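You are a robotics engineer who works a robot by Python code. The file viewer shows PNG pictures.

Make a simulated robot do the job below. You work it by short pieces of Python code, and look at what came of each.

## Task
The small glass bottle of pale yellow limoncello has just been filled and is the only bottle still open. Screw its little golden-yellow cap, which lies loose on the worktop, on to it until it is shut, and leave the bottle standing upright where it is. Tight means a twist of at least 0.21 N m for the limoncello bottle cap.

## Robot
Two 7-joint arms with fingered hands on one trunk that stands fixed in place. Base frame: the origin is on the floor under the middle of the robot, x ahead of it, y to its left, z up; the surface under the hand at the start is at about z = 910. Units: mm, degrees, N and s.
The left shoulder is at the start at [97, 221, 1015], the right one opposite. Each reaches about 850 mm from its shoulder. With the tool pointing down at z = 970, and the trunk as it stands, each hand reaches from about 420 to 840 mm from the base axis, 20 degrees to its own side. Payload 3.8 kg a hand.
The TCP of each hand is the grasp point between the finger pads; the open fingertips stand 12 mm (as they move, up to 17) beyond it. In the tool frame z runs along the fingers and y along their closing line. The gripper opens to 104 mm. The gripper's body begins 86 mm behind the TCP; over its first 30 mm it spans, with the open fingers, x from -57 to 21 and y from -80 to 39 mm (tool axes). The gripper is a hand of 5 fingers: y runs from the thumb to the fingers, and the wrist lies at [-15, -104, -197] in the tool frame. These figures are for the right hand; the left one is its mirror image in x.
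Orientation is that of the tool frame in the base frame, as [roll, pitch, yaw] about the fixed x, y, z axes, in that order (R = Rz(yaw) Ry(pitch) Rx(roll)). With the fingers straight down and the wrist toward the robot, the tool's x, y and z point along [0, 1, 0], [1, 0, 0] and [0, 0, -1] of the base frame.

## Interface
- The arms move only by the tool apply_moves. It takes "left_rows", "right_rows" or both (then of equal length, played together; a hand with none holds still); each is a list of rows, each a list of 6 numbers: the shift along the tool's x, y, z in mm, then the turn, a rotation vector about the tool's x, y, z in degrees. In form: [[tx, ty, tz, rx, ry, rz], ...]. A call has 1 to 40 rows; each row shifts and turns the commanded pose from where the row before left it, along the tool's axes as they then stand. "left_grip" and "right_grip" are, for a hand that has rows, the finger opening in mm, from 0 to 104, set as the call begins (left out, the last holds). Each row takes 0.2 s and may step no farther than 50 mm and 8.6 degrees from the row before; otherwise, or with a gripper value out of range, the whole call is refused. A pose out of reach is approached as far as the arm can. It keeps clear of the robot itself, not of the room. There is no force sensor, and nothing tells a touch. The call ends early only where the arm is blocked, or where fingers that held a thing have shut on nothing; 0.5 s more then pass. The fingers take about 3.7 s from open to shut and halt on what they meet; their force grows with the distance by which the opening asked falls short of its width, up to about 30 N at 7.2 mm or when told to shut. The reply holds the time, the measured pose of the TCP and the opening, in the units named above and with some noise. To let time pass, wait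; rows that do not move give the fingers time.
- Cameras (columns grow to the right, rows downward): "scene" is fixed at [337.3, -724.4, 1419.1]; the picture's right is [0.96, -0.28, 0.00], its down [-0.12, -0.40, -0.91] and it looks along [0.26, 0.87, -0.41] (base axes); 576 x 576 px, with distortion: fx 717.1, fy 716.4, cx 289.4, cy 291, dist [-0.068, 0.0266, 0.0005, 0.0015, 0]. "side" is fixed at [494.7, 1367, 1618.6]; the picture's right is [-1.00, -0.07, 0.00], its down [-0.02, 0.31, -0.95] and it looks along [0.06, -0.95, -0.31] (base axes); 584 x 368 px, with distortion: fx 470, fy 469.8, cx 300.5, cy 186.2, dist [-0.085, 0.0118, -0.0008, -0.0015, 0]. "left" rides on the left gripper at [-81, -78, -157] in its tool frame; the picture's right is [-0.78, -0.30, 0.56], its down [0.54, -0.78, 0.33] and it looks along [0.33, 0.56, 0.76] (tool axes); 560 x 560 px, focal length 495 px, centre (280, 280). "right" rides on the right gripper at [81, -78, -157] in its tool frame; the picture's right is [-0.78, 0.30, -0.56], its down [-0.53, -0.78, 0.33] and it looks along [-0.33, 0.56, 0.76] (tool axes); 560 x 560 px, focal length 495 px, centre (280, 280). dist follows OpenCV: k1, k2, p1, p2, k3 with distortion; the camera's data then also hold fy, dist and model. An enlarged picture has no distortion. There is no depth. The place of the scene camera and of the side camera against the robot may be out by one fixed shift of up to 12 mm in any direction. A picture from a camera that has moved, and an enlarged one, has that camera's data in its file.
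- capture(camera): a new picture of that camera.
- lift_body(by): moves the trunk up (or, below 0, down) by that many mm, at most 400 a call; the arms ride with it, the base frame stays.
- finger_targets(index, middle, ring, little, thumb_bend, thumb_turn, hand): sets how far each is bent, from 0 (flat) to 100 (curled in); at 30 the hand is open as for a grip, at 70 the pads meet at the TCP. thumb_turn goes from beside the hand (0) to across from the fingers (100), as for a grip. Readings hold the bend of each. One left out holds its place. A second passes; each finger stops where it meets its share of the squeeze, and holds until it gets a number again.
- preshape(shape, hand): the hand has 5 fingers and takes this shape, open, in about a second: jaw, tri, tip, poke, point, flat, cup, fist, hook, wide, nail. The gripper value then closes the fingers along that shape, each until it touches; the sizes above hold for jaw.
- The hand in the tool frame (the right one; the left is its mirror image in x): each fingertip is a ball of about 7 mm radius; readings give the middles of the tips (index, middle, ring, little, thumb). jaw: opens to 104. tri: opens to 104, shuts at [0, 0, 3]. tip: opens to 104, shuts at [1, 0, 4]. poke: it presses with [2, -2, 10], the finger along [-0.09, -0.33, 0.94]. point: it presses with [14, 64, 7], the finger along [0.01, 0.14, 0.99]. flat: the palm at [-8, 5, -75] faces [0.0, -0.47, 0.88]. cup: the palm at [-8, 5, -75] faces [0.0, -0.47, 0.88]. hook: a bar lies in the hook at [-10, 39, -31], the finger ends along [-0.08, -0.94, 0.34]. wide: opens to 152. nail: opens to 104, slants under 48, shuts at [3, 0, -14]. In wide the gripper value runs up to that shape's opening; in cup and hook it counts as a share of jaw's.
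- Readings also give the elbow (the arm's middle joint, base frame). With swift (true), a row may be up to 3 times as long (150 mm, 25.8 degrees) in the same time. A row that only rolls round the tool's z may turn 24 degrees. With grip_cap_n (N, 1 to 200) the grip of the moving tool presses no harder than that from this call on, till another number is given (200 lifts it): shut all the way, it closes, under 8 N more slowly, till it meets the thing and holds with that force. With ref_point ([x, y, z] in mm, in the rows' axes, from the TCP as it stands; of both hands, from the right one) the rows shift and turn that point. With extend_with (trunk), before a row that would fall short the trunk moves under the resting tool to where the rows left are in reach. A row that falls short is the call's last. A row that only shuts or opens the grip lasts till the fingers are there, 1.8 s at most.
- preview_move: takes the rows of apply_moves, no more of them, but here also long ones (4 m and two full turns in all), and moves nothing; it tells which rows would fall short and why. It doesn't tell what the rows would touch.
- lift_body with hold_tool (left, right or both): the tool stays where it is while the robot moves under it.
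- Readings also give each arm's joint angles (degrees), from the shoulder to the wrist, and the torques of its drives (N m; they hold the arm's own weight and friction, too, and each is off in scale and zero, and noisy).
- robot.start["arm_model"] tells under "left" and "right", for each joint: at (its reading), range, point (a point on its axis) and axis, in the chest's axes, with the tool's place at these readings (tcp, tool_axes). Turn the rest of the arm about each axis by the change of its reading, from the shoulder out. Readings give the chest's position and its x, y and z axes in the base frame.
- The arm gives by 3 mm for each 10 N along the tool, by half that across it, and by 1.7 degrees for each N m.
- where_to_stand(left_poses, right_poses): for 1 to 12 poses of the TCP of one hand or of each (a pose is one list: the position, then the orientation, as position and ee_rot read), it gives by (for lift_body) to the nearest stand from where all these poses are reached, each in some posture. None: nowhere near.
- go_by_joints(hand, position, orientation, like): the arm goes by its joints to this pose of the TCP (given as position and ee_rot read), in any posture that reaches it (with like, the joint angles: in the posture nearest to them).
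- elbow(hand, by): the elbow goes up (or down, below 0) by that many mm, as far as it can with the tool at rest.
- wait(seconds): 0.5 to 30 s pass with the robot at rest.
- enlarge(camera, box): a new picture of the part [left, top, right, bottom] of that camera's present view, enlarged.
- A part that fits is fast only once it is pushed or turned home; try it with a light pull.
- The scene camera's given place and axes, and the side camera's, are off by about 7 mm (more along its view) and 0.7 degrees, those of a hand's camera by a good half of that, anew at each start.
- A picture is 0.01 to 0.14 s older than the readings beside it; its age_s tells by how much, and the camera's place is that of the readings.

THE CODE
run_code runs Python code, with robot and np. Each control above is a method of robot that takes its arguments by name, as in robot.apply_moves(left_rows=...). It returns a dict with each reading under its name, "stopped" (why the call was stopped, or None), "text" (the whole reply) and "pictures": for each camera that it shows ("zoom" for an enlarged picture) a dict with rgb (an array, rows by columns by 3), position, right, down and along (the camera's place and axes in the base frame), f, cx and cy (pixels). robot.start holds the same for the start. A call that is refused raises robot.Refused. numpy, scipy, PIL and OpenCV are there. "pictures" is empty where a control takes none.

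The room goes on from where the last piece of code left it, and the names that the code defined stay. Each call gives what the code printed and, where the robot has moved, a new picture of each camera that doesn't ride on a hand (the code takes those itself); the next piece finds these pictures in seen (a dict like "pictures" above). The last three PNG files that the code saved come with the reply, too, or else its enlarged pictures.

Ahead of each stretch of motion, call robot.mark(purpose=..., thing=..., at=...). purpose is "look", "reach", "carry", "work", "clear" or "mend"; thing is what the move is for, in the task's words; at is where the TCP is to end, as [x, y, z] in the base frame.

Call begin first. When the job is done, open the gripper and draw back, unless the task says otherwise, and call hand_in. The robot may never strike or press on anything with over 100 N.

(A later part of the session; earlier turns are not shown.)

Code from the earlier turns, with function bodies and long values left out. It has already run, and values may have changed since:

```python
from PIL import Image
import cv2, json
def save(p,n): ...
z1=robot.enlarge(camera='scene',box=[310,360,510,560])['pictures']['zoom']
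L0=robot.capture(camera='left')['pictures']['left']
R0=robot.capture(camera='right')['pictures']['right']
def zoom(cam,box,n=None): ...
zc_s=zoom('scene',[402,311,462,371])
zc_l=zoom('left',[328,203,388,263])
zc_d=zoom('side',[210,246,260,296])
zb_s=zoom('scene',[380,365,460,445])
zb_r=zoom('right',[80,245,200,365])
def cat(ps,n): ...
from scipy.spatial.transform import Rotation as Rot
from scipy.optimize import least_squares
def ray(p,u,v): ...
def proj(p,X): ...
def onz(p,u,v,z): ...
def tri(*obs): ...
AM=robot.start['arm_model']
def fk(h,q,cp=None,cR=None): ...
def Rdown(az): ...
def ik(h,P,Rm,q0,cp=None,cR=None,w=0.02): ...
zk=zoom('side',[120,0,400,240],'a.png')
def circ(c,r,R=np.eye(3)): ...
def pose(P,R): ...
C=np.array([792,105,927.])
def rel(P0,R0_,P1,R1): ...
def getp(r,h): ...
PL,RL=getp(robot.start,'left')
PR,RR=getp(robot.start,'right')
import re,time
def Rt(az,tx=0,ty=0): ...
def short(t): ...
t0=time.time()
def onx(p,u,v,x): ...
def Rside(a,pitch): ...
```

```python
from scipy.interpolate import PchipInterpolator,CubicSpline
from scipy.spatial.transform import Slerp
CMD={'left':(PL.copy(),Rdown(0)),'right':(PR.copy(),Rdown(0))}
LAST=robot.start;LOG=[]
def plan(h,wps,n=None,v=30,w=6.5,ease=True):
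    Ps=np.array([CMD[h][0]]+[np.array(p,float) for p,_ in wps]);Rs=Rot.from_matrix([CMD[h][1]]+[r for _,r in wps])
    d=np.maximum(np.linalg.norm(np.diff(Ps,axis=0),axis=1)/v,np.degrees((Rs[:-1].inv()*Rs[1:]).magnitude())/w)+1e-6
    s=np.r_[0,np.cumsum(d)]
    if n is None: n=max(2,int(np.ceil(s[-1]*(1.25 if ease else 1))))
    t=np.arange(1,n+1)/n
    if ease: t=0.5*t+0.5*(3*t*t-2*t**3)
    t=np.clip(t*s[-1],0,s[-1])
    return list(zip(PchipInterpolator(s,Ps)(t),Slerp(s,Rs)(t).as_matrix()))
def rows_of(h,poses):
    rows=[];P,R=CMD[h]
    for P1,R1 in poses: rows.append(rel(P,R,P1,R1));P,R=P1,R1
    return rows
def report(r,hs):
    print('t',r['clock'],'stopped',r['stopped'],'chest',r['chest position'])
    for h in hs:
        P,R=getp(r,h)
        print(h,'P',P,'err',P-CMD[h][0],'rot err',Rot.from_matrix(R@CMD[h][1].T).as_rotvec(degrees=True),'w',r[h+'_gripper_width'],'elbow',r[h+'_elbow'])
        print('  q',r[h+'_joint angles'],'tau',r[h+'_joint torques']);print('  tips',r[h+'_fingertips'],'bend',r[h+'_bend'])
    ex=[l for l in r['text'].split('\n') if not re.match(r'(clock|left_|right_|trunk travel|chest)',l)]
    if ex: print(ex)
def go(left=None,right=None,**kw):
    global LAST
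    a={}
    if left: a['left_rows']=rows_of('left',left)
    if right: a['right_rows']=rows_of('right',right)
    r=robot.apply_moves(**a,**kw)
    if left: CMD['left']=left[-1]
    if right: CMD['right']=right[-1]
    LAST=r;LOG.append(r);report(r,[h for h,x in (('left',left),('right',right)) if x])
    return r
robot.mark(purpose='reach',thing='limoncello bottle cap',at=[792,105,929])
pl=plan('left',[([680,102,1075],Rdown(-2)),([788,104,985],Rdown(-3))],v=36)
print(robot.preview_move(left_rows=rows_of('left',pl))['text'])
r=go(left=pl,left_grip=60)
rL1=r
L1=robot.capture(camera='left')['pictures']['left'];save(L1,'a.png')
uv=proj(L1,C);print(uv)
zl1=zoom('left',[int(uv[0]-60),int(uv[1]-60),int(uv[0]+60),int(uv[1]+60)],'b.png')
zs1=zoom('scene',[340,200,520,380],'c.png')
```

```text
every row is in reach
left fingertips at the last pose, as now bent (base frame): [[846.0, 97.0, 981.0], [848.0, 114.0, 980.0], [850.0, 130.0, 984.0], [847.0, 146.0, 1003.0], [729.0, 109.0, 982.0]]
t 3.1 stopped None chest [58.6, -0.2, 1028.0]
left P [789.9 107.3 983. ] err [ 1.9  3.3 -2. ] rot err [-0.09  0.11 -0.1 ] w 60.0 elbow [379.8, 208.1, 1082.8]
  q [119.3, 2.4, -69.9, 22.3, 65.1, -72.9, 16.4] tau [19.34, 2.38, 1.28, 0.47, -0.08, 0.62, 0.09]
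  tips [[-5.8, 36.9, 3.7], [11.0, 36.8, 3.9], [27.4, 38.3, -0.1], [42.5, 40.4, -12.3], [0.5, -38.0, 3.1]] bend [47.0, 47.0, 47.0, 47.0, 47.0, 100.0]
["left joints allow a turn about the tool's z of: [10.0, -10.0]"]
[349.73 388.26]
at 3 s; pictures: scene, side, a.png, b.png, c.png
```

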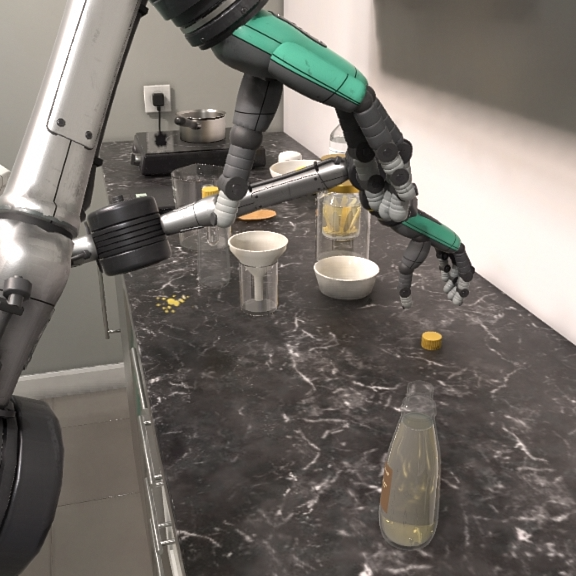

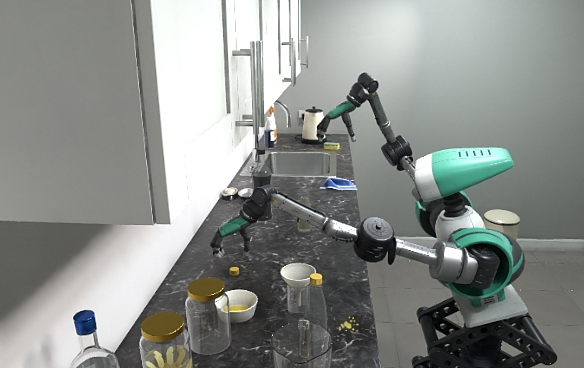

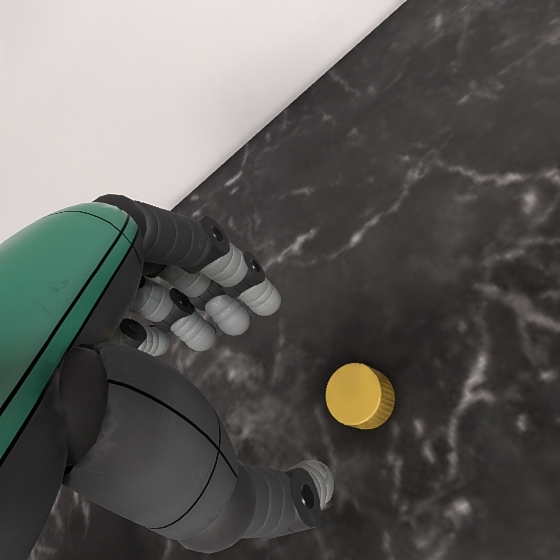

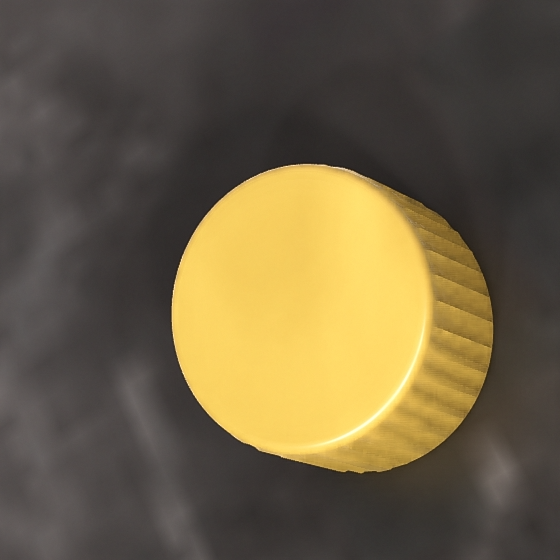

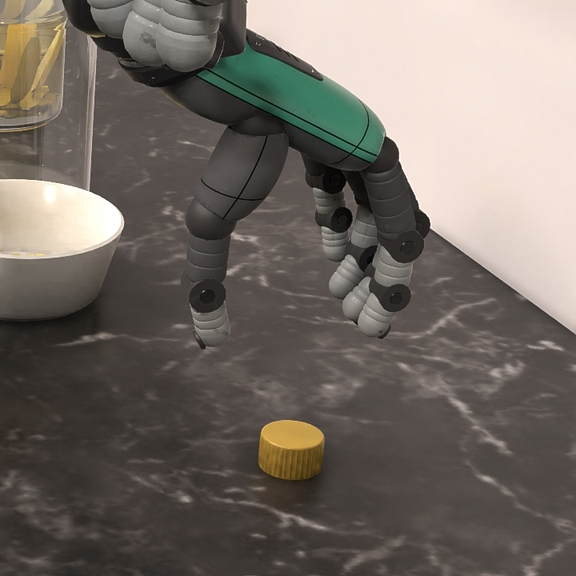

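```python
def tipsW(r,h):
    P,R=getp(r,h);return P+np.array(r[h+'_fingertips'])@R.T
def overlay(p,pts,rad=7,im=None,col=(255,0,0)):
    im=np.asarray(p['rgb']).astype(np.uint8).copy() if im is None else im
    for X in pts:
        u,v=proj(p,X);rr=p['f']*rad/((X-p['position'])@p['along'])
        if abs(u)<5000 and abs(v)<5000 and rr>0: cv2.circle(im,(int(round(u)),int(round(v))),int(round(rr)),col,1)
    return im
zl2=zoom('left',[150,260,410,520])
zs2=zoom('scene',[385,255,485,355])
zd2=zoom('side',[200,225,265,285])
cat([{'rgb':overlay(p,tipsW(rL1,'left'))} for p in (zl2,zs2,zd2)],'a.png')
zr2=zoom('right',[180,220,520,560])
zs3=zoom('scene',[205,100,425,320])
zd3=zoom('side',[305,105,365,150])
cat([{'rgb':overlay(p,tipsW(rL1,'right'))} for p in (zr2,zs3,zd3)],'b.png')
for p in (zl2,zs2,zd2): print(proj(p,tipsW(rL1,'left')).round(0).tolist())
for p in (zr2,zs3,zd3): print(proj(p,tipsW(rL1,'right')).round(0).tolist())
print(tri((zl1,303,309),(zc_l,254,254)),tri((zl1,303,309),(zc_s,286,239)),[onz(zl1,303,309,z) for z in (922,926,930)])
```

```text
[(576, 560, 3), (576, 576, 3), (576, 584, 3)]
[(576, 560, 3), (576, 576, 3), (576, 584, 3)]
[[262.0, 68.0], [200.0, 112.0], [127.0, 141.0], [31.0, 154.0], [364.0, 454.0]]
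[[399.0, 278.0], [370.0, 251.0], [349.0, 210.0], [336.0, 143.0], [109.0, 294.0]]
[[213.0, 175.0], [203.0, 191.0], [190.0, 199.0], [175.0, 190.0], [358.0, 188.0]]
[[200.0, 52.0], [244.0, 85.0], [297.0, 111.0], [384.0, 126.0], [59.0, 512.0]]
[[445.0, 291.0], [470.0, 313.0], [497.0, 317.0], [518.0, 267.0], [43.0, 333.0]]
[[153.0, 290.0], [153.0, 284.0], [154.0, 266.0], [161.0, 217.0], [427.0, 290.0]]
(array([787.19, 103.49, 931.03]), array([0.49, 0.49])) (array([791.75, 102.3 , 929.37]), array([4.27, 4.27])) [array([790.35, 106.16, 922.  ]), array([788.84, 104.77, 926.  ]), array([787.33, 103.38, 930.  ])]
at 3 s; pictures: a.png, b.png
```

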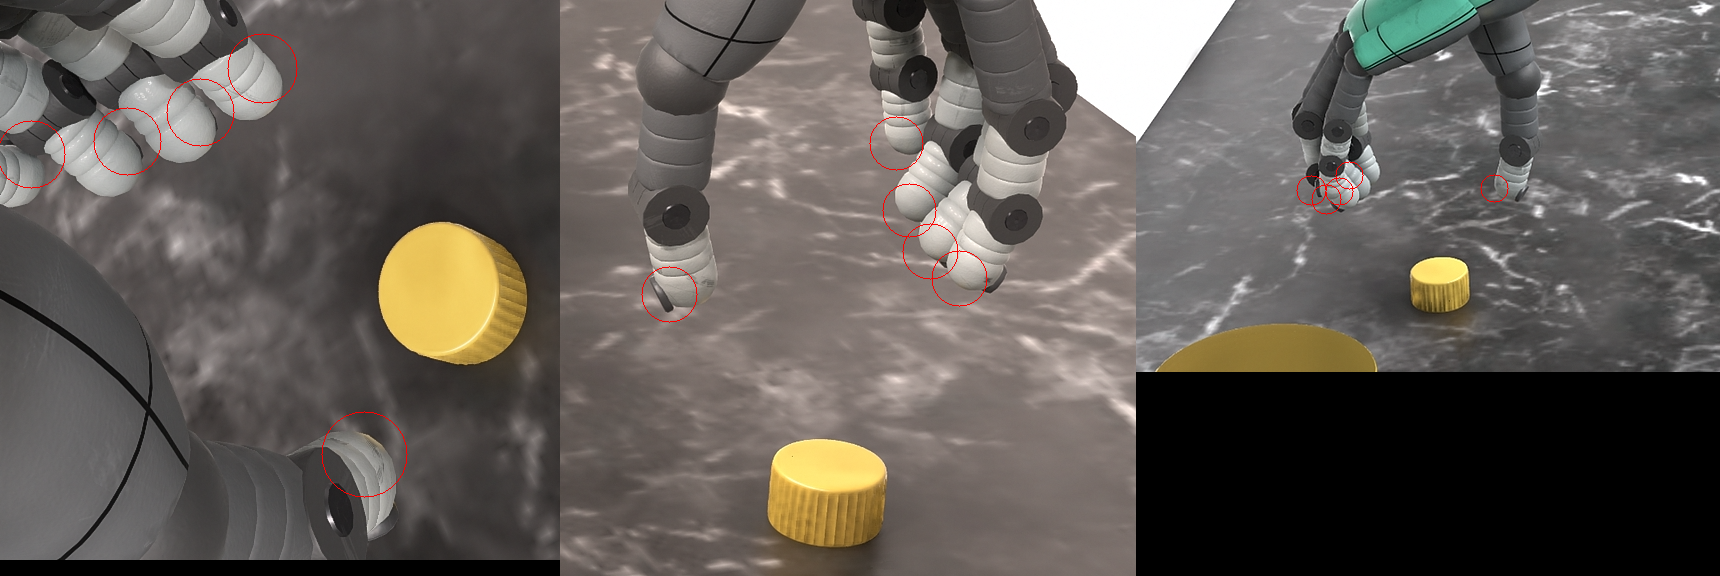

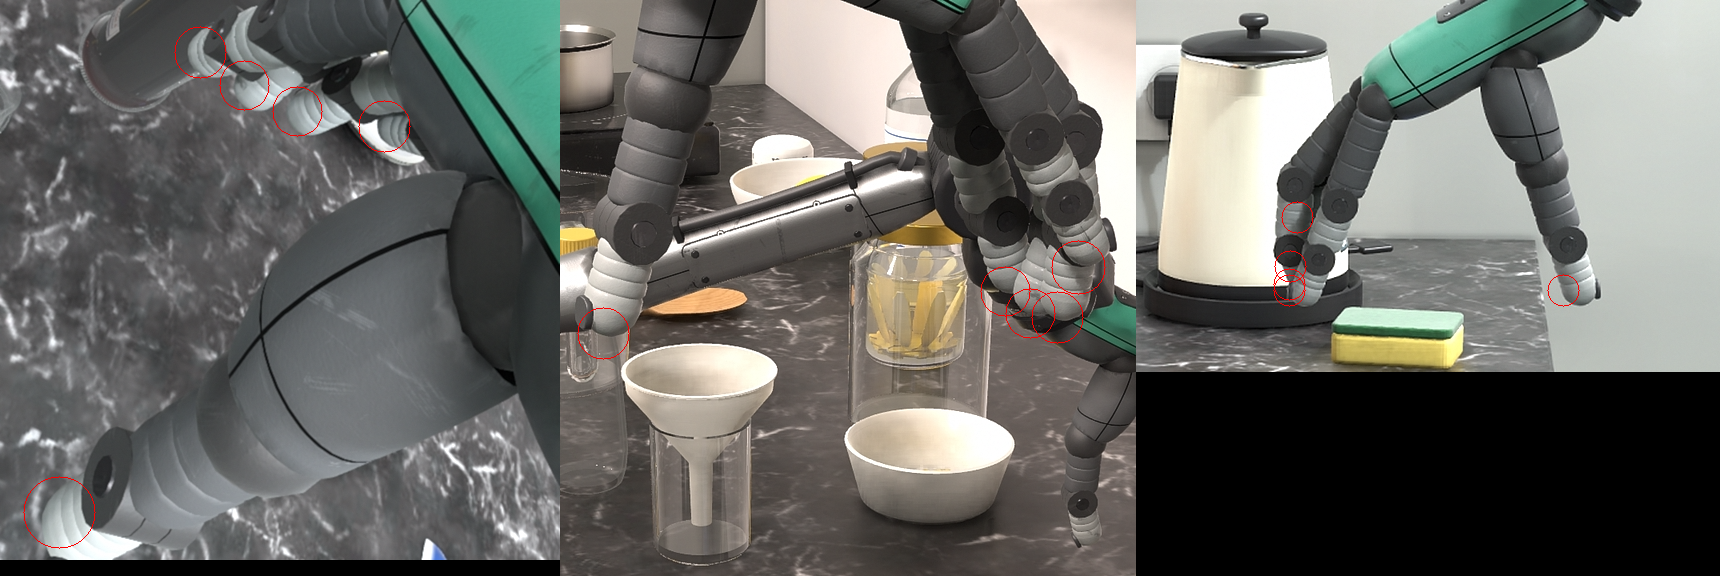

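```python
CAMS=['scene','side','left','right']
COR={c:np.zeros(6) for c in CAMS};ZT=910.
def fix(p,cam,cor=None):
    c=(COR if cor is None else cor)[cam]
    A=np.c_[p['right'],p['down'],p['along']]
    A2=A@cv2.Rodrigues(np.radians(c[3:]))[0]
    q=dict(p);q['position']=p['position']+A@c[:3];q['right'],q['down'],q['along']=A2.T
    return q
def rect(p,box,res=1.0):
    xs=np.arange(box[0],box[1],res);ys=np.arange(box[2],box[3],res)
    X,Y=np.meshgrid(xs,ys);W=np.c_[X.ravel(),Y.ravel(),np.full(X.size,ZT)]
    uv=proj(p,W).astype(np.float32);dd=W-p['position'];bad=dd@p['along']<0.6*np.linalg.norm(dd,axis=1);uv[bad]=-100
    g=cv2.cvtColor(np.asarray(p['rgb']).astype(np.uint8),cv2.COLOR_RGB2GRAY).astype(np.float32)
    o=cv2.remap(g,uv[:,0].reshape(X.shape),uv[:,1].reshape(X.shape),cv2.INTER_LINEAR,borderValue=np.nan)
    return cv2.GaussianBlur(o,(0,0),1.2)-cv2.GaussianBlur(o,(0,0),5)
def match(pa,ca,pb,cb,box=(400,980,-520,330),hw=22,sr=24,thr=0.75,step=30):
    fa,fb=fix(pa,ca),fix(pb,cb);a,b=rect(fa,box),rect(fb,box);out=[]
    for j in range(hw+sr,a.shape[0]-hw-sr,step):
        for i in range(hw+sr,a.shape[1]-hw-sr,step):
            t=a[j-hw:j+hw+1,i-hw:i+hw+1];s=b[j-hw-sr:j+hw+sr+1,i-hw-sr:i+hw+sr+1]
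            if np.isnan(t).any() or np.isnan(s).mean()>0.3 or t.std()<1.5: continue
            m=cv2.matchTemplate(np.nan_to_num(s),t,cv2.TM_CCOEFF_NORMED);_,mx,_,(u,v)=cv2.minMaxLoc(m)
            if mx<thr or u in(0,2*sr) or v in (0,2*sr): continue
            du=0.5*(m[v,u-1]-m[v,u+1])/(m[v,u-1]-2*mx+m[v,u+1]);dv=0.5*(m[v-1,u]-m[v+1,u])/(m[v-1,u]-2*mx+m[v+1,u])
            Xa=np.array([box[0]+i,box[2]+j,ZT]);Xb=Xa+[u+du-sr,v+dv-sr,0]
            out.append(np.r_[proj(fa,Xa),proj(fb,Xb)])
    print(ca,cb,len(out))
    return (pa,ca,pb,cb,np.array(out))
Sa=zoom('scene',[130,300,406,576]);Sb=zoom('scene',[300,300,576,576]);Da=zoom('side',[190,225,370,330])
MT=[match(L0,'left',L1,'left'),match(L0,'left',Sa,'scene'),match(L0,'left',Sb,'scene'),match(L1,'left',Sb,'scene'),match(R0,'right',Sa,'scene'),match(R0,'right',Sb,'scene'),match(R0,'right',L0,'left'),match(L0,'left',Da,'side',thr=.7),match(R0,'right',L1,'left')]
tl=tipsW(rL1,'left');tr=tipsW(rL1,'right')
PT=[(zl2,'left',tl[0],(251,89),.7),(zl2,'left',tl[1],(184,131),.7),(zl2,'left',tl[2],(110,165),.7),(zl2,'left',tl[3],(15,178),1),(zl2,'left',tl[4],(355,482),2),
(zs2,'scene',tl[0],(411,266),1),(zs2,'scene',tl[1],(382,237),1),(zs2,'scene',tl[2],(359,198),1),(zs2,'scene',tl[4],(126,282),1),(zd2,'side',tl[4],(375,188),1),
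(zr2,'right',tr[0],(213,57),1),(zr2,'right',tr[1],(258,90),1),(zr2,'right',tr[2],(312,113),1),(zr2,'right',tr[4],(80,522),1.5),(zs3,'scene',tr[4],(57,312),1),(zd3,'side',tr[4],(443,290),1)]
XP=[[(zl1,'left',303,309),(zc_l,'left',254,254),(zc_s,'scene',286,239),(zc_d,'side',287,169)],[(zb_s,'scene',290,159),(zb_r,'right',460,138)]]
def onzv(p,uv,z):
    d=p['along']+np.outer((uv[:,0]-p['cx'])/p['f'],p['right'])+np.outer((uv[:,1]-p['cy'])/p['f'],p['down'])
    return p['position']+d*((z-p['position'][2])/d[:,2])[:,None]
def BA():
    global ZT
    def res(x,verb=False):
        cor={c:x[6*i:6*i+6] for i,c in enumerate(CAMS)};z=x[-1];o=[[(z-910)/5]]
        for c in CAMS: o.append(cor[c]/(np.array([8,8,10,.6,.6,.6]) if c in('scene','side') else np.array([3,3,4,.35,.35,.35])))
        for pa,ca,pb,cb,m in MT:
            if len(m)<3: continue
            d=(onzv(fix(pa,ca,cor),m[:,:2],z)-onzv(fix(pb,cb,cor),m[:,2:],z))[:,:2]
            if verb: print(ca,cb,np.median(d,0),np.median(abs(d),0))
            o.append(d.ravel()/1.0)
        for p,c,X,uv,s in PT:
            f=fix(p,c,cor);e=(proj(f,X)-uv)/p['f']*((X-f['position'])@f['along']);o.append(e/s)
            if verb: print(c,e)
        for ob in XP:
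            X,e=tri(*[(fix(p,c,cor),u,v) for p,c,u,v in ob]);o.append(e/.5)
            if verb: print(X,e)
        return np.concatenate(o)
    s=least_squares(res,np.r_[np.concatenate([COR[c] for c in CAMS]),ZT],loss='soft_l1')
    s=least_squares(res,s.x,loss='cauchy',f_scale=1.5)
    res(s.x,True)
    for i,c in enumerate(CAMS): COR[c]=s.x[6*i:6*i+6]
    ZT=s.x[-1];print(COR,ZT)
BA()
```

```text
left left 22
left scene 43
left scene 73
left scene 15
right scene 0
right scene 24
right left 12
left side 44
right left 0
left left [-0.02  0.03] [0.15 0.12]
left scene [0.01 0.02] [0.05 0.08]
left scene [-0.    0.02] [0.07 0.07]
left scene [ 0.04 -0.1 ] [0.11 0.11]
right scene [-0.02  0.01] [0.05 0.07]
right left [-0.01  0.04] [0.04 0.04]
left side [-0.02  0.02] [0.11 0.1 ]
left [-0.44  0.09]
left [0.26 0.53]
left [ 0.23 -0.4 ]
left [-0.29 -0.25]
left [-0.85  0.95]
scene [0.34 0.24]
scene [0.27 0.88]
scene [0.93 0.48]
scene [-1.11  0.01]
side [-0.41 -0.38]
right [ 0.16 -0.58]
right [ 0.05 -0.45]
right [-0.22  0.39]
right [-0.37  0.28]
scene [-1.66 -0.06]
side [-0.3 -0.2]
[791.46  99.85 927.92] [0.3  0.37 0.62 0.13]
[ 596.02 -242.7  1079.87] [0.06 0.06]
{'scene': array([-1.74,  6.49,  2.9 ,  0.16, -0.05, -0.23]), 'side': array([-5.21,  4.61, -2.46,  0.17, -0.07,  0.18]), 'left': array([ 1.79, -4.31,  3.37, -0.05,  0.23,  0.  ]), 'right': array([-3.83, -1.93,  2.01, -0.25,  0.02,  0.11])} 912.3654202294463
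at 3 s; pictures: 172_zoom.png, 173_zoom.png, 174_zoom.png
```

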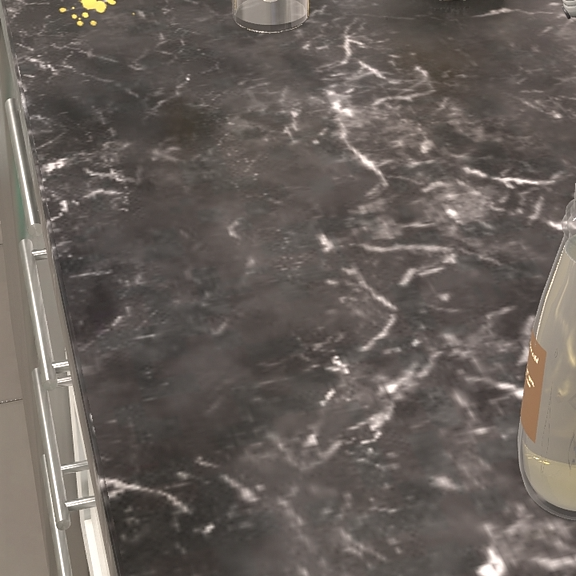

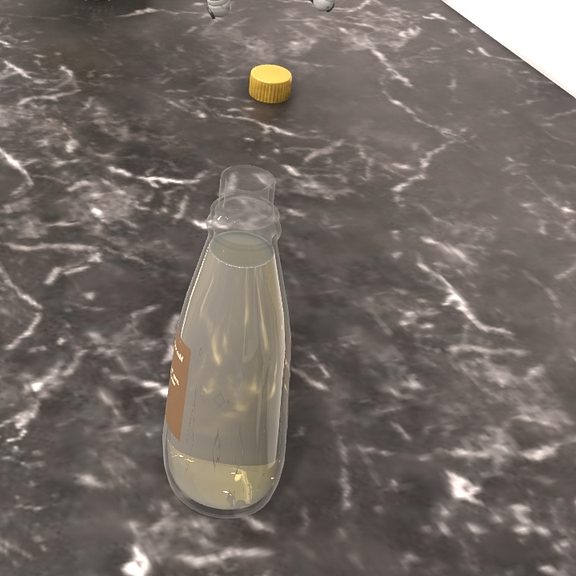

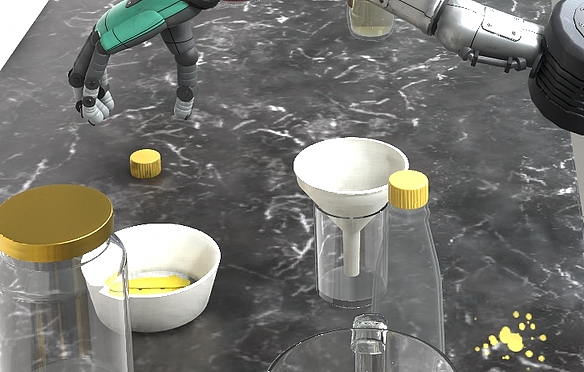

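```python
def sync(h,r=None,rot=False):
    P,R=getp(LAST if r is None else r,h);CMD[h]=(P,R if rot else CMD[h][1])
sync('left')
robot.mark(purpose='reach',thing='limoncello bottle cap',at=[792,98,926])
r=go(left=plan('left',[([791.8,98,945],Rdown(-3)),([791.8,98,926.3],Rdown(-3))],v=18),left_grip=46)
def zat(cam,X,half,n=None):
    p=robot.capture(camera=cam)['pictures'][cam];u,v=proj(fix(p,cam),np.array(X,float));H,W=np.asarray(p['rgb']).shape[:2]
    u=min(max(u,half),W-half);v=min(max(v,half),H-half)
    return fix(zoom(cam,[int(u-half),int(v-half),int(u+half),int(v+half)],n),cam)
X=[791.5,100,925]
cat([zat('left',X,120),zat('scene',X,45),zat('side',X,25)],'a.png')
```

```text
t 4.6 stopped None chest [58.6, -0.3, 1028.0]
left P [791.8  96.5 927.1] err [ 0.  -1.5  0.8] rot err [-0.09  0.11 -0.1 ] w 45.6 elbow [388.6, 229.0, 1051.3]
  q [112.4, 7.1, -70.8, 33.8, 61.9, -70.5, 23.2] tau [19.87, 1.21, 3.02, -0.09, 0.0, 0.62, 0.02]
  tips [[-4.9, 29.7, 4.4], [11.0, 30.3, 4.2], [26.9, 31.1, 0.3], [43.2, 33.1, -11.3], [0.3, -31.4, 3.2]] bend [52.0, 52.0, 52.0, 52.0, 52.0, 100.0]
["left joints allow a turn about the tool's z of: [20.0, -20.0]"]
[(576, 560, 3), (576, 576, 3), (576, 584, 3)]
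at 5 s; pictures: scene, side, a.png
```

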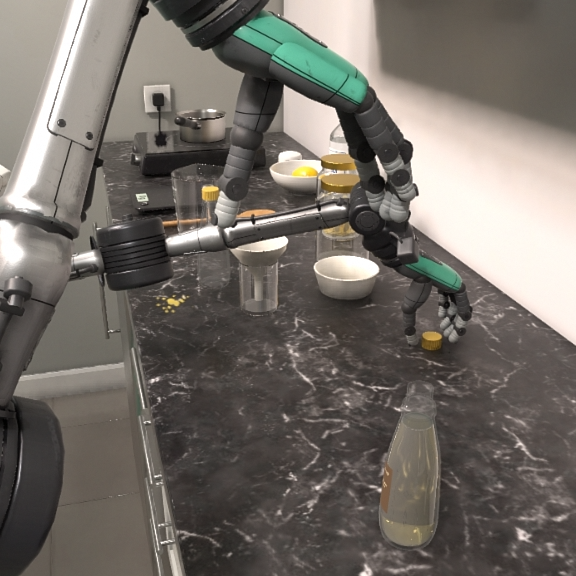

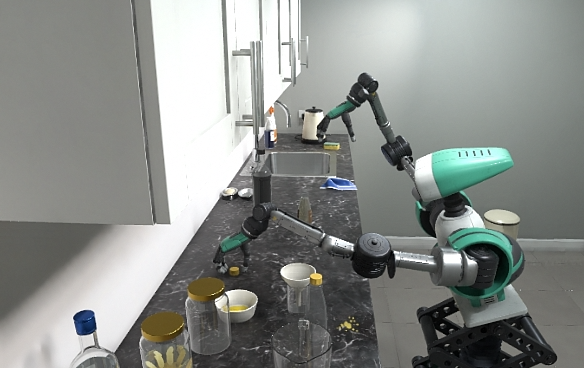

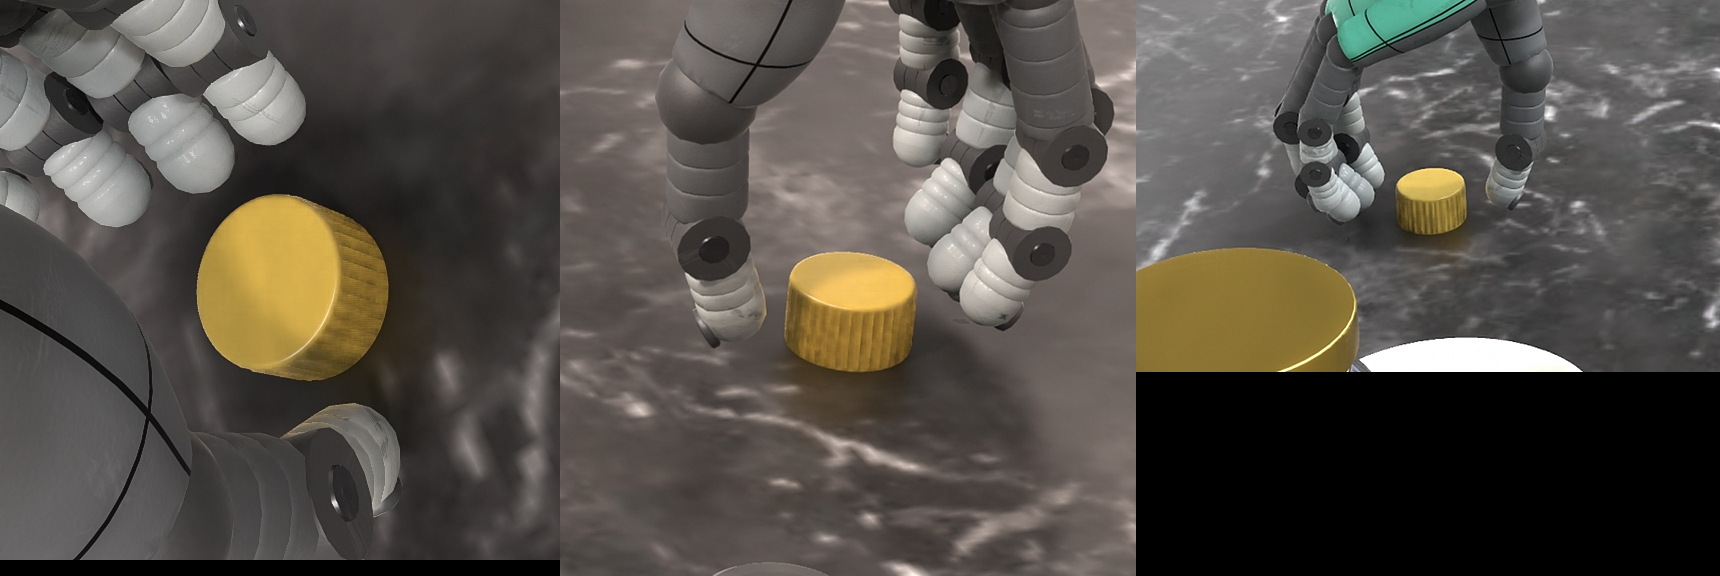

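```python
P,R=CMD['left']
r=go(left=[(P+[0,1,-1.5],R)]*5,left_grip=20,grip_cap_n=12)
ps=[zat('left',X,120),zat('scene',X,45),zat('side',X,25)];cat(ps,'a.png')
```

```text
t 6.0 stopped None chest [58.6, -0.3, 1028.0]
left P [791.   96.8 924.6] err [-0.8 -2.2 -0.2] rot err [-0.09  0.11 -0.1 ] w 24.5 elbow [388.5, 234.3, 1047.3]
  q [112.0, 7.7, -70.9, 34.7, 61.8, -70.4, 23.5] tau [19.42, 1.54, 3.1, 0.05, -0.1, 0.59, 0.06]
  tips [[-5.7, 19.7, 4.3], [11.1, 20.2, 4.7], [28.1, 15.4, -0.4], [43.0, 17.1, -12.0], [-0.4, -16.2, 2.9]] bend [61.0, 60.0, 64.0, 64.0, 61.0, 100.0]
["left joints allow a turn about the tool's z of: [20.0, -30.0]"]
[(576, 560, 3), (576, 576, 3), (576, 584, 3)]
at 6 s; pictures: scene, side, a.png
```

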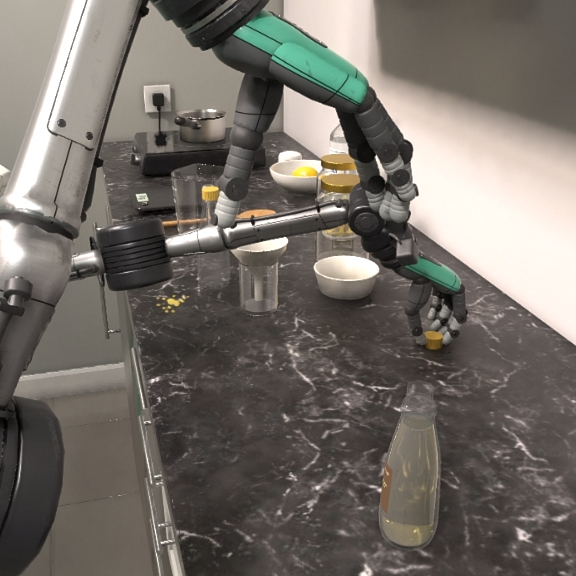

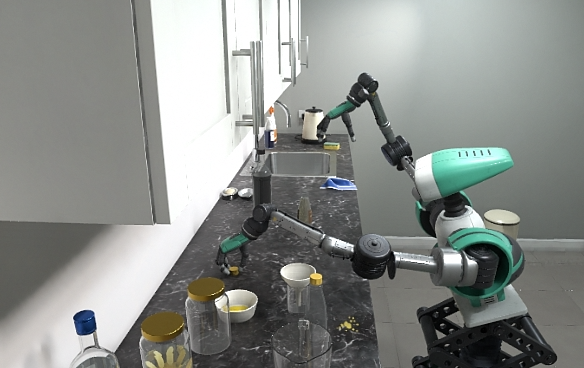

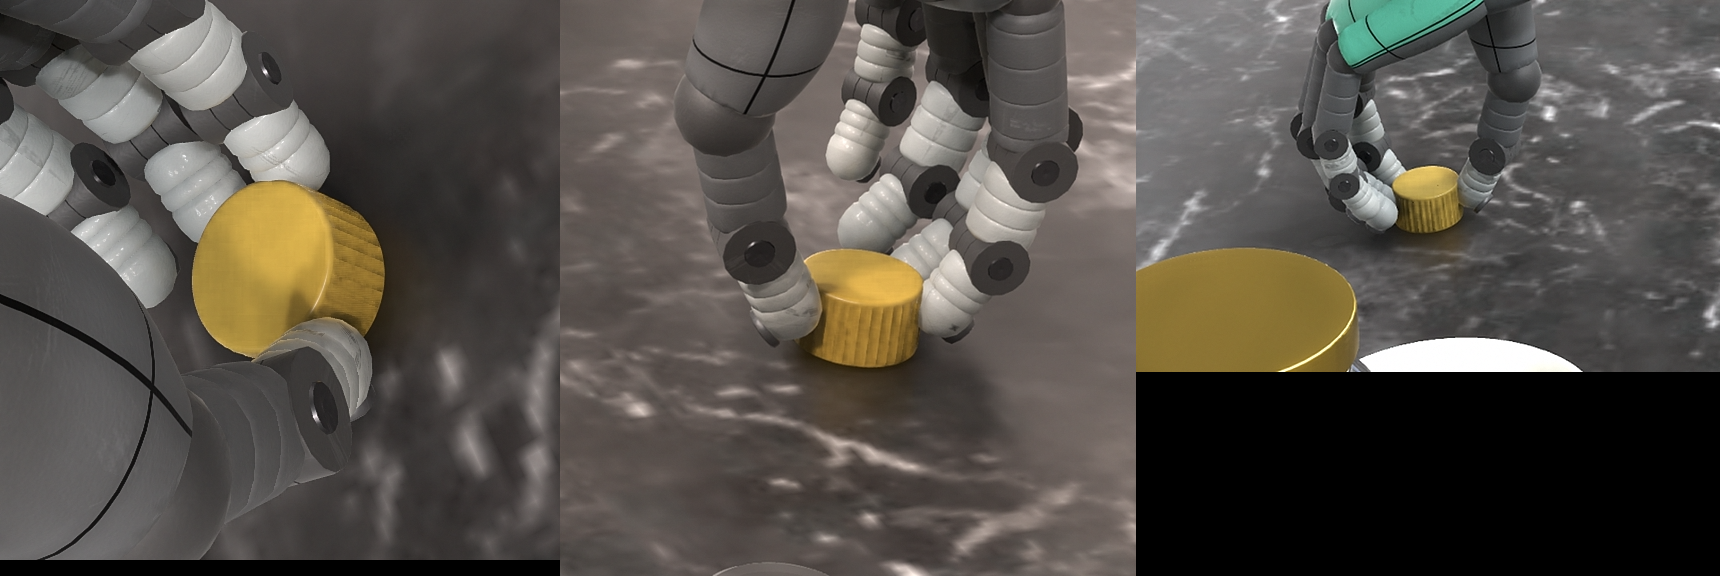

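```python
P,R=CMD['left']
robot.mark(purpose='carry',thing='limoncello bottle cap',at=[670,-30,925])
pl=plan('left',[(P+[-4,-3,22],R),([735,38,962],Rdown(-13)),([673,-27,947],Rdown(-22)),([670,-30,925.2],Rdown(-22))],v=24)
print(robot.preview_move(left_rows=rows_of('left',pl))['text'])
r=go(left=pl)
X=[673,-29,925]
ps=[zat('left',X,120),zat('scene',X,45),zat('side',X,25)];cat(ps,'a.png')
```

```text
every row is in reach
left fingertips at the last pose, as now bent (base frame): [[684.0, -44.0, 923.0], [691.0, -29.0, 923.0], [692.0, -12.0, 927.0], [700.0, 2.0, 939.0], [653.0, -26.0, 925.0]]
t 9.0 stopped None chest [58.7, -0.2, 1025.6]
left P [668.9 -33.1 925. ] err [-1.1 -3.1 -0.2] rot err [-0.17 -0.15  0.1 ] w 23.0 elbow [384.4, 270.7, 1026.6]
  q [109.3, 15.5, -73.2, 73.9, 65.0, -76.4, 35.5] tau [17.46, 1.18, 5.88, -1.4, -0.21, 0.53, 0.09]
  tips [[-5.7, 17.5, 3.9], [11.5, 18.8, 4.2], [26.9, 14.2, 1.0], [43.2, 16.1, -12.9], [0.4, -16.6, 2.3]] bend [61.0, 61.0, 65.0, 65.0, 62.0, 100.0]
["left joints allow a turn about the tool's z of: [70.0, -80.0]"]
[(576, 560, 3), (576, 576, 3), (576, 584, 3)]
at 9 s; pictures: scene, side, a.png
```

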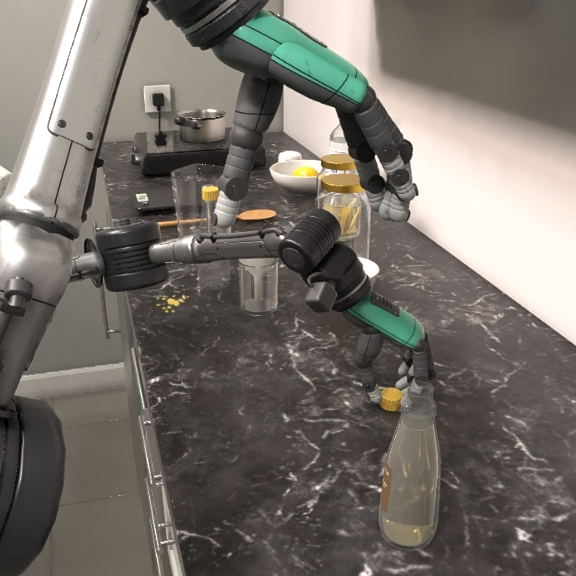

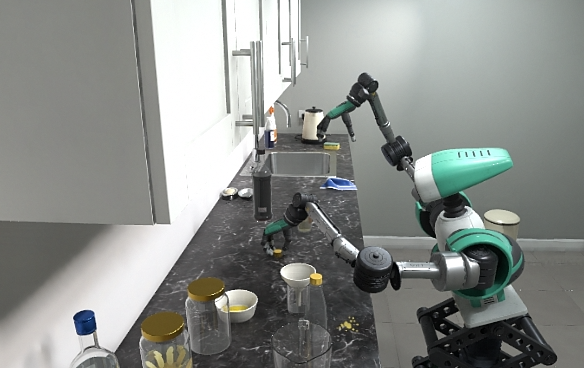

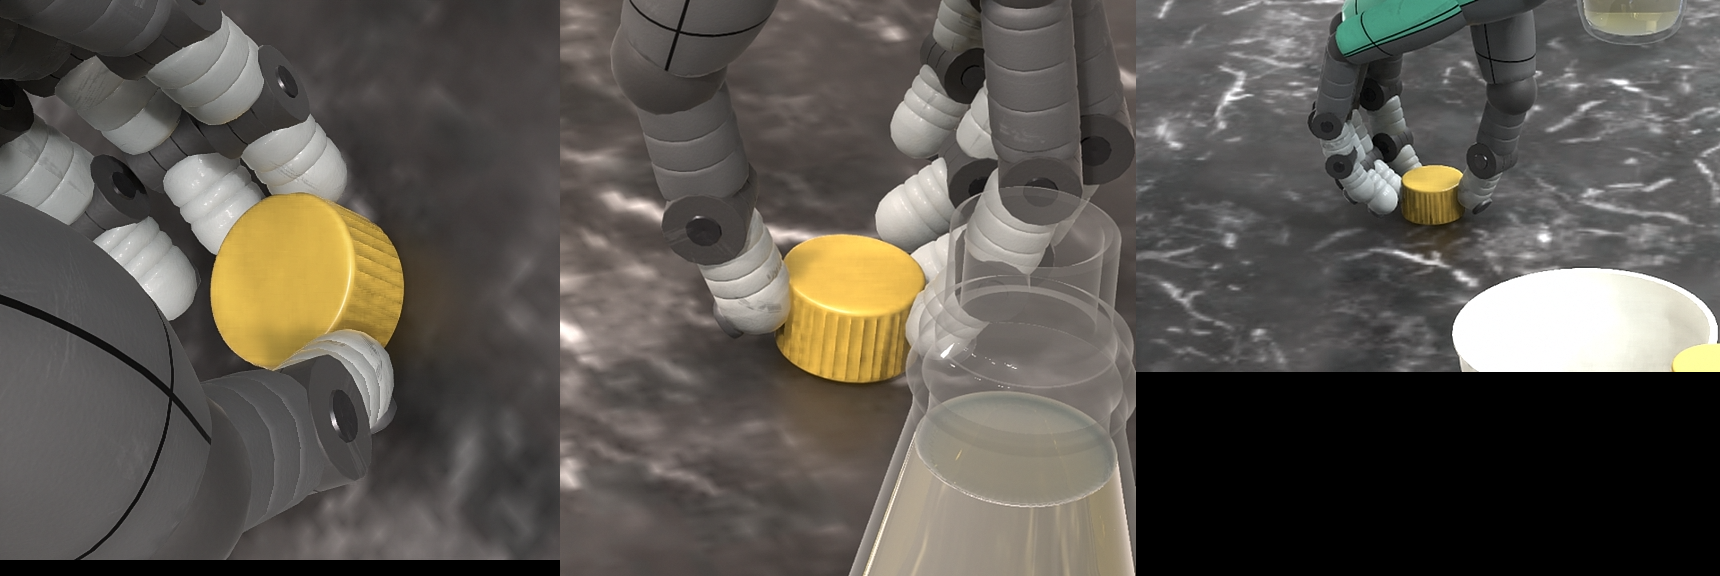

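```python
def sim(h,poses,q=None,every=2):
    q=np.array(LAST[h+'_joint angles']) if q is None else q
    for i,(P,R) in enumerate(poses):
        q,e=ik(h,P,R,q);pts=fk(h,q)[2]
        if i%every==0 or i==len(poses)-1: print(P.round(0),q.round(0),round(e,1),'elb',pts[3].round(0),'wr',pts[5].round(0))
    return q
P,R=CMD['left']
WAIT=([555,60,1045],Rside(-68,32))
pl=plan('left',[(P+[0,0,35],R),WAIT,([570,-150,985],Rside(-75,15)),([596,-243,975],Rside(-75,15))])
q=sim('left',pl)
print(robot.preview_move(left_rows=rows_of('left',pl))['text'])
for q1 in (60,80,90,100,110,120,130):
    def f(x):
        qq=np.r_[q1,x];p,Rr,_=fk('left',qq);return np.r_[p-[596,-243,975],200*cv2.Rodrigues(Rr@Rside(-75,15).T)[0].ravel()]
    s=least_squares(f,q[1:]);qq=np.r_[q1,s.x];print(qq.round(0),s.cost.round(2),fk('left',qq)[2][3].round(0))
pr=plan('right',[([630,-70,1100],Rdown(8)),([670,-30,985],Rdown(10)),([670,-30,925],Rdown(10)),([665,-45,1030],Rdown(10)),([620,-170,1130],Rdown(18)),([596,-243,1110],Rdown(25))])
sim('right',pr)
print(robot.preview_move(right_rows=rows_of('right',pr))['text'])
im=np.asarray(z1['rgb']).astype(np.uint8).copy()
im=cv2.resize(im,None,fx=2,fy=2,interpolation=cv2.INTER_CUBIC)
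for z,rr in ((912.4,24),(925,28),(955,28),(975,27.5),(995,26),(1020,22.5),(1056,16),(1065,14.5),(1080,11.7)):
    uv=proj(fix(z1,'scene'),circ([596,-242.7,z],rr))*2
    cv2.polylines(im,[uv.round().astype(np.int32)],True,(255,0,0),1)
Image.fromarray(im).save('c.png')
```

```text
[670. -30. 940.] [110.  15. -71.  72.  65. -78.  34.] 0.0 elb [ 385.  269. 1034.] wr [ 579.   23. 1137.]
[670. -30. 965.] [112.  15. -70.  71.  66. -79.  35.] 0.0 elb [ 385.  268. 1044.] wr [ 577.   28. 1161.]
[663. -24. 983.] [111.  19. -67.  77.  67. -78.  43.] 0.0 elb [ 381.  289. 1040.] wr [ 565.   49. 1170.]
[ 646.  -11. 1001.] [109.  25. -64.  86.  67. -77.  54.] 0.0 elb [ 371.  322. 1032.] wr [ 540.   79. 1177.]
[ 621.    8. 1018.] [106.  34. -61.  98.  66. -76.  66.] 0.0 elb [ 354.  361. 1021.] wr [ 504.  113. 1178.]
[ 593.   31. 1032.] [102.  42. -56. 110.  65. -75.  80.] 0.0 elb [ 330.  399. 1007.] wr [ 463.  147. 1172.]
[ 568.   50. 1041.] [ 96.  50. -50. 120.  63. -73.  94.] 0.0 elb [303. 428. 990.] wr [ 423.  173. 1159.]
[ 555.   60. 1045.] [ 89.  53. -45. 128.  57. -71. 108.] 0.0 elb [284. 443. 971.] wr [ 395.  184. 1141.]
[ 556.   42. 1039.] [ 83.  52. -44. 129.  51. -67. 113.] 0.0 elb [285. 437. 952.] wr [ 395.  175. 1119.]
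[ 559.  -13. 1021.] [ 83.  44. -50. 128.  40. -64. 120.] 0.0 elb [309. 407. 935.] wr [ 401.  130. 1087.]
[ 563.  -80. 1001.] [ 80.  33. -56. 123.  27. -62. 125.] 0.0 elb [334. 358. 909.] wr [ 408.   72. 1053.]
[ 569. -139.  987.] [ 80.  24. -61. 116.  17. -58. 130.] 0.0 elb [348. 315. 896.] wr [ 417.   20. 1026.]
[ 576. -181.  981.] [ 81.  17. -64. 109.  13. -57. 132.] 0.0 elb [359. 279. 896.] wr [ 425.  -20. 1017.]
[ 587. -216.  977.] [ 83.  10. -66. 102.  11. -56. 133.] 0.0 elb [366. 246. 901.] wr [ 436.  -55. 1013.]
[ 596. -243.  975.] [ 89.   7. -72.  95.  11. -53. 140.] 0.0 elb [377. 229. 928.] wr [ 445.  -82. 1011.]
every row is in reach
left fingertips at the last pose, as now bent (base frame): [[613.0, -245.0, 981.0], [613.0, -241.0, 965.0], [606.0, -234.0, 950.0], [604.0, -219.0, 938.0], [578.0, -251.0, 976.0]]
[ 60. -11. -44.  95.   1. -57. 102.] 0.0 [302. 144. 819.]
[ 80.   3. -64.  95.   9. -55. 129.] 0.0 [362. 212. 889.]
[ 90.   7. -73.  95.  11. -53. 141.] 0.0 [378. 231. 933.]
[100.  10. -83.  95.  14. -51. 152.] 0.0 [387. 240. 978.]
[110.  10. -93.  95.  16. -49. 163.] 0.0 [ 389.  242. 1024.]
[ 120.    9. -102.   95.   17.  -46.  175.] 0.0 [ 384.  236. 1070.]
[ 130.    6. -112.   95.   18.  -43.  188.] 0.0 [ 372.  222. 1115.]
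[ 491. -250. 1254.] [ 153.   44.  -73.   76.  -90.  114. -147.] 0.0 elb [ 252. -403. 1184.] wr [ 387. -266. 1451.]
[ 511. -223. 1242.] [ 152.   41.  -74.   76.  -89.  110. -146.] 0.0 elb [ 263. -392. 1185.] wr [ 407. -240. 1439.]
[ 533. -193. 1226.] [ 149.   38.  -75.   75.  -90.  107. -144.] 0.0 elb [ 277. -379. 1183.] wr [ 429. -212. 1423.]
[ 557. -160. 1203.] [ 146.   35.  -76.   75.  -91.  103. -142.] 0.0 elb [ 293. -365. 1179.] wr [ 453. -182. 1401.]
[ 581. -128. 1175.] [ 143.   32.  -77.   75.  -92.   99. -141.] 0.0 elb [ 309. -350. 1171.] wr [ 478. -152. 1373.]
[ 605.  -98. 1142.] [ 139.   29.  -79.   75.  -94.   94. -140.] 0.0 elb [ 324. -335. 1160.] wr [ 503. -125. 1339.]
[ 628.  -72. 1104.] [ 136.   26.  -81.   74.  -96.   89. -139.] 0.0 elb [ 338. -323. 1147.] wr [ 526. -101. 1301.]
[ 651.  -48. 1058.] [ 131.   23.  -83.   73.  -99.   84. -138.] 0.0 elb [ 352. -309. 1128.] wr [ 550.  -79. 1255.]
[ 669.  -31. 1002.] [ 126.   22.  -85.   74. -102.   78. -136.] 0.0 elb [ 363. -303. 1105.] wr [ 568.  -64. 1199.]
[670. -30. 934.] [ 121.   25.  -88.   80. -107.   73. -132.] 0.0 elb [ 367. -316. 1076.] wr [ 570.  -63. 1132.]
[669. -33. 952.] [ 122.   25.  -88.   79. -105.   75. -133.] 0.0 elb [ 365. -316. 1084.] wr [ 569.  -66. 1149.]
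[ 666.  -43. 1022.] [ 128.   23.  -84.   74. -101.   80. -138.] 0.0 elb [ 359. -309. 1112.] wr [ 565.  -76. 1219.]
[ 658.  -66. 1066.] [ 130.   25.  -80.   71.  -98.   84. -144.] 0.0 elb [ 352. -317. 1123.] wr [ 559. -102. 1264.]
[ 643. -106. 1105.] [ 133.   29.  -77.   71.  -95.   88. -151.] 0.0 elb [ 338. -339. 1133.] wr [ 546. -147. 1302.]
[ 627. -149. 1127.] [ 134.   35.  -75.   73.  -92.   90. -157.] 0.0 elb [ 323. -364. 1134.] wr [ 532. -194. 1324.]
[ 615. -185. 1129.] [ 134.   40.  -73.   75.  -90.   91. -162.] 0.0 elb [ 310. -388. 1127.] wr [ 522. -234. 1326.]
[ 605. -216. 1122.] [ 132.   46.  -72.   78.  -88.   92. -167.] 0.0 elb [ 297. -411. 1115.] wr [ 514. -270. 1319.]
[ 596. -243. 1110.] [ 130.   50.  -71.   81.  -86.   91. -171.] 0.0 elb [ 285. -429. 1102.] wr [ 508. -301. 1307.]
right hand would fall short: row 19, 20 (row 19: the arm would meet the other arm; short by 12.0 mm and 0.0 degrees; another posture of the arm reaches the last pose; with extend_with the robot looks for a place from which the rows are in reach)
right fingertips at the last pose, as now bent (base frame): [[644.0, -214.0, 1107.0], [652.0, -229.0, 1106.0], [659.0, -244.0, 1110.0], [664.0, -258.0, 1129.0], [541.0, -269.0, 1108.0]]
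at 9 s; pictures: scene, side, c.png
```

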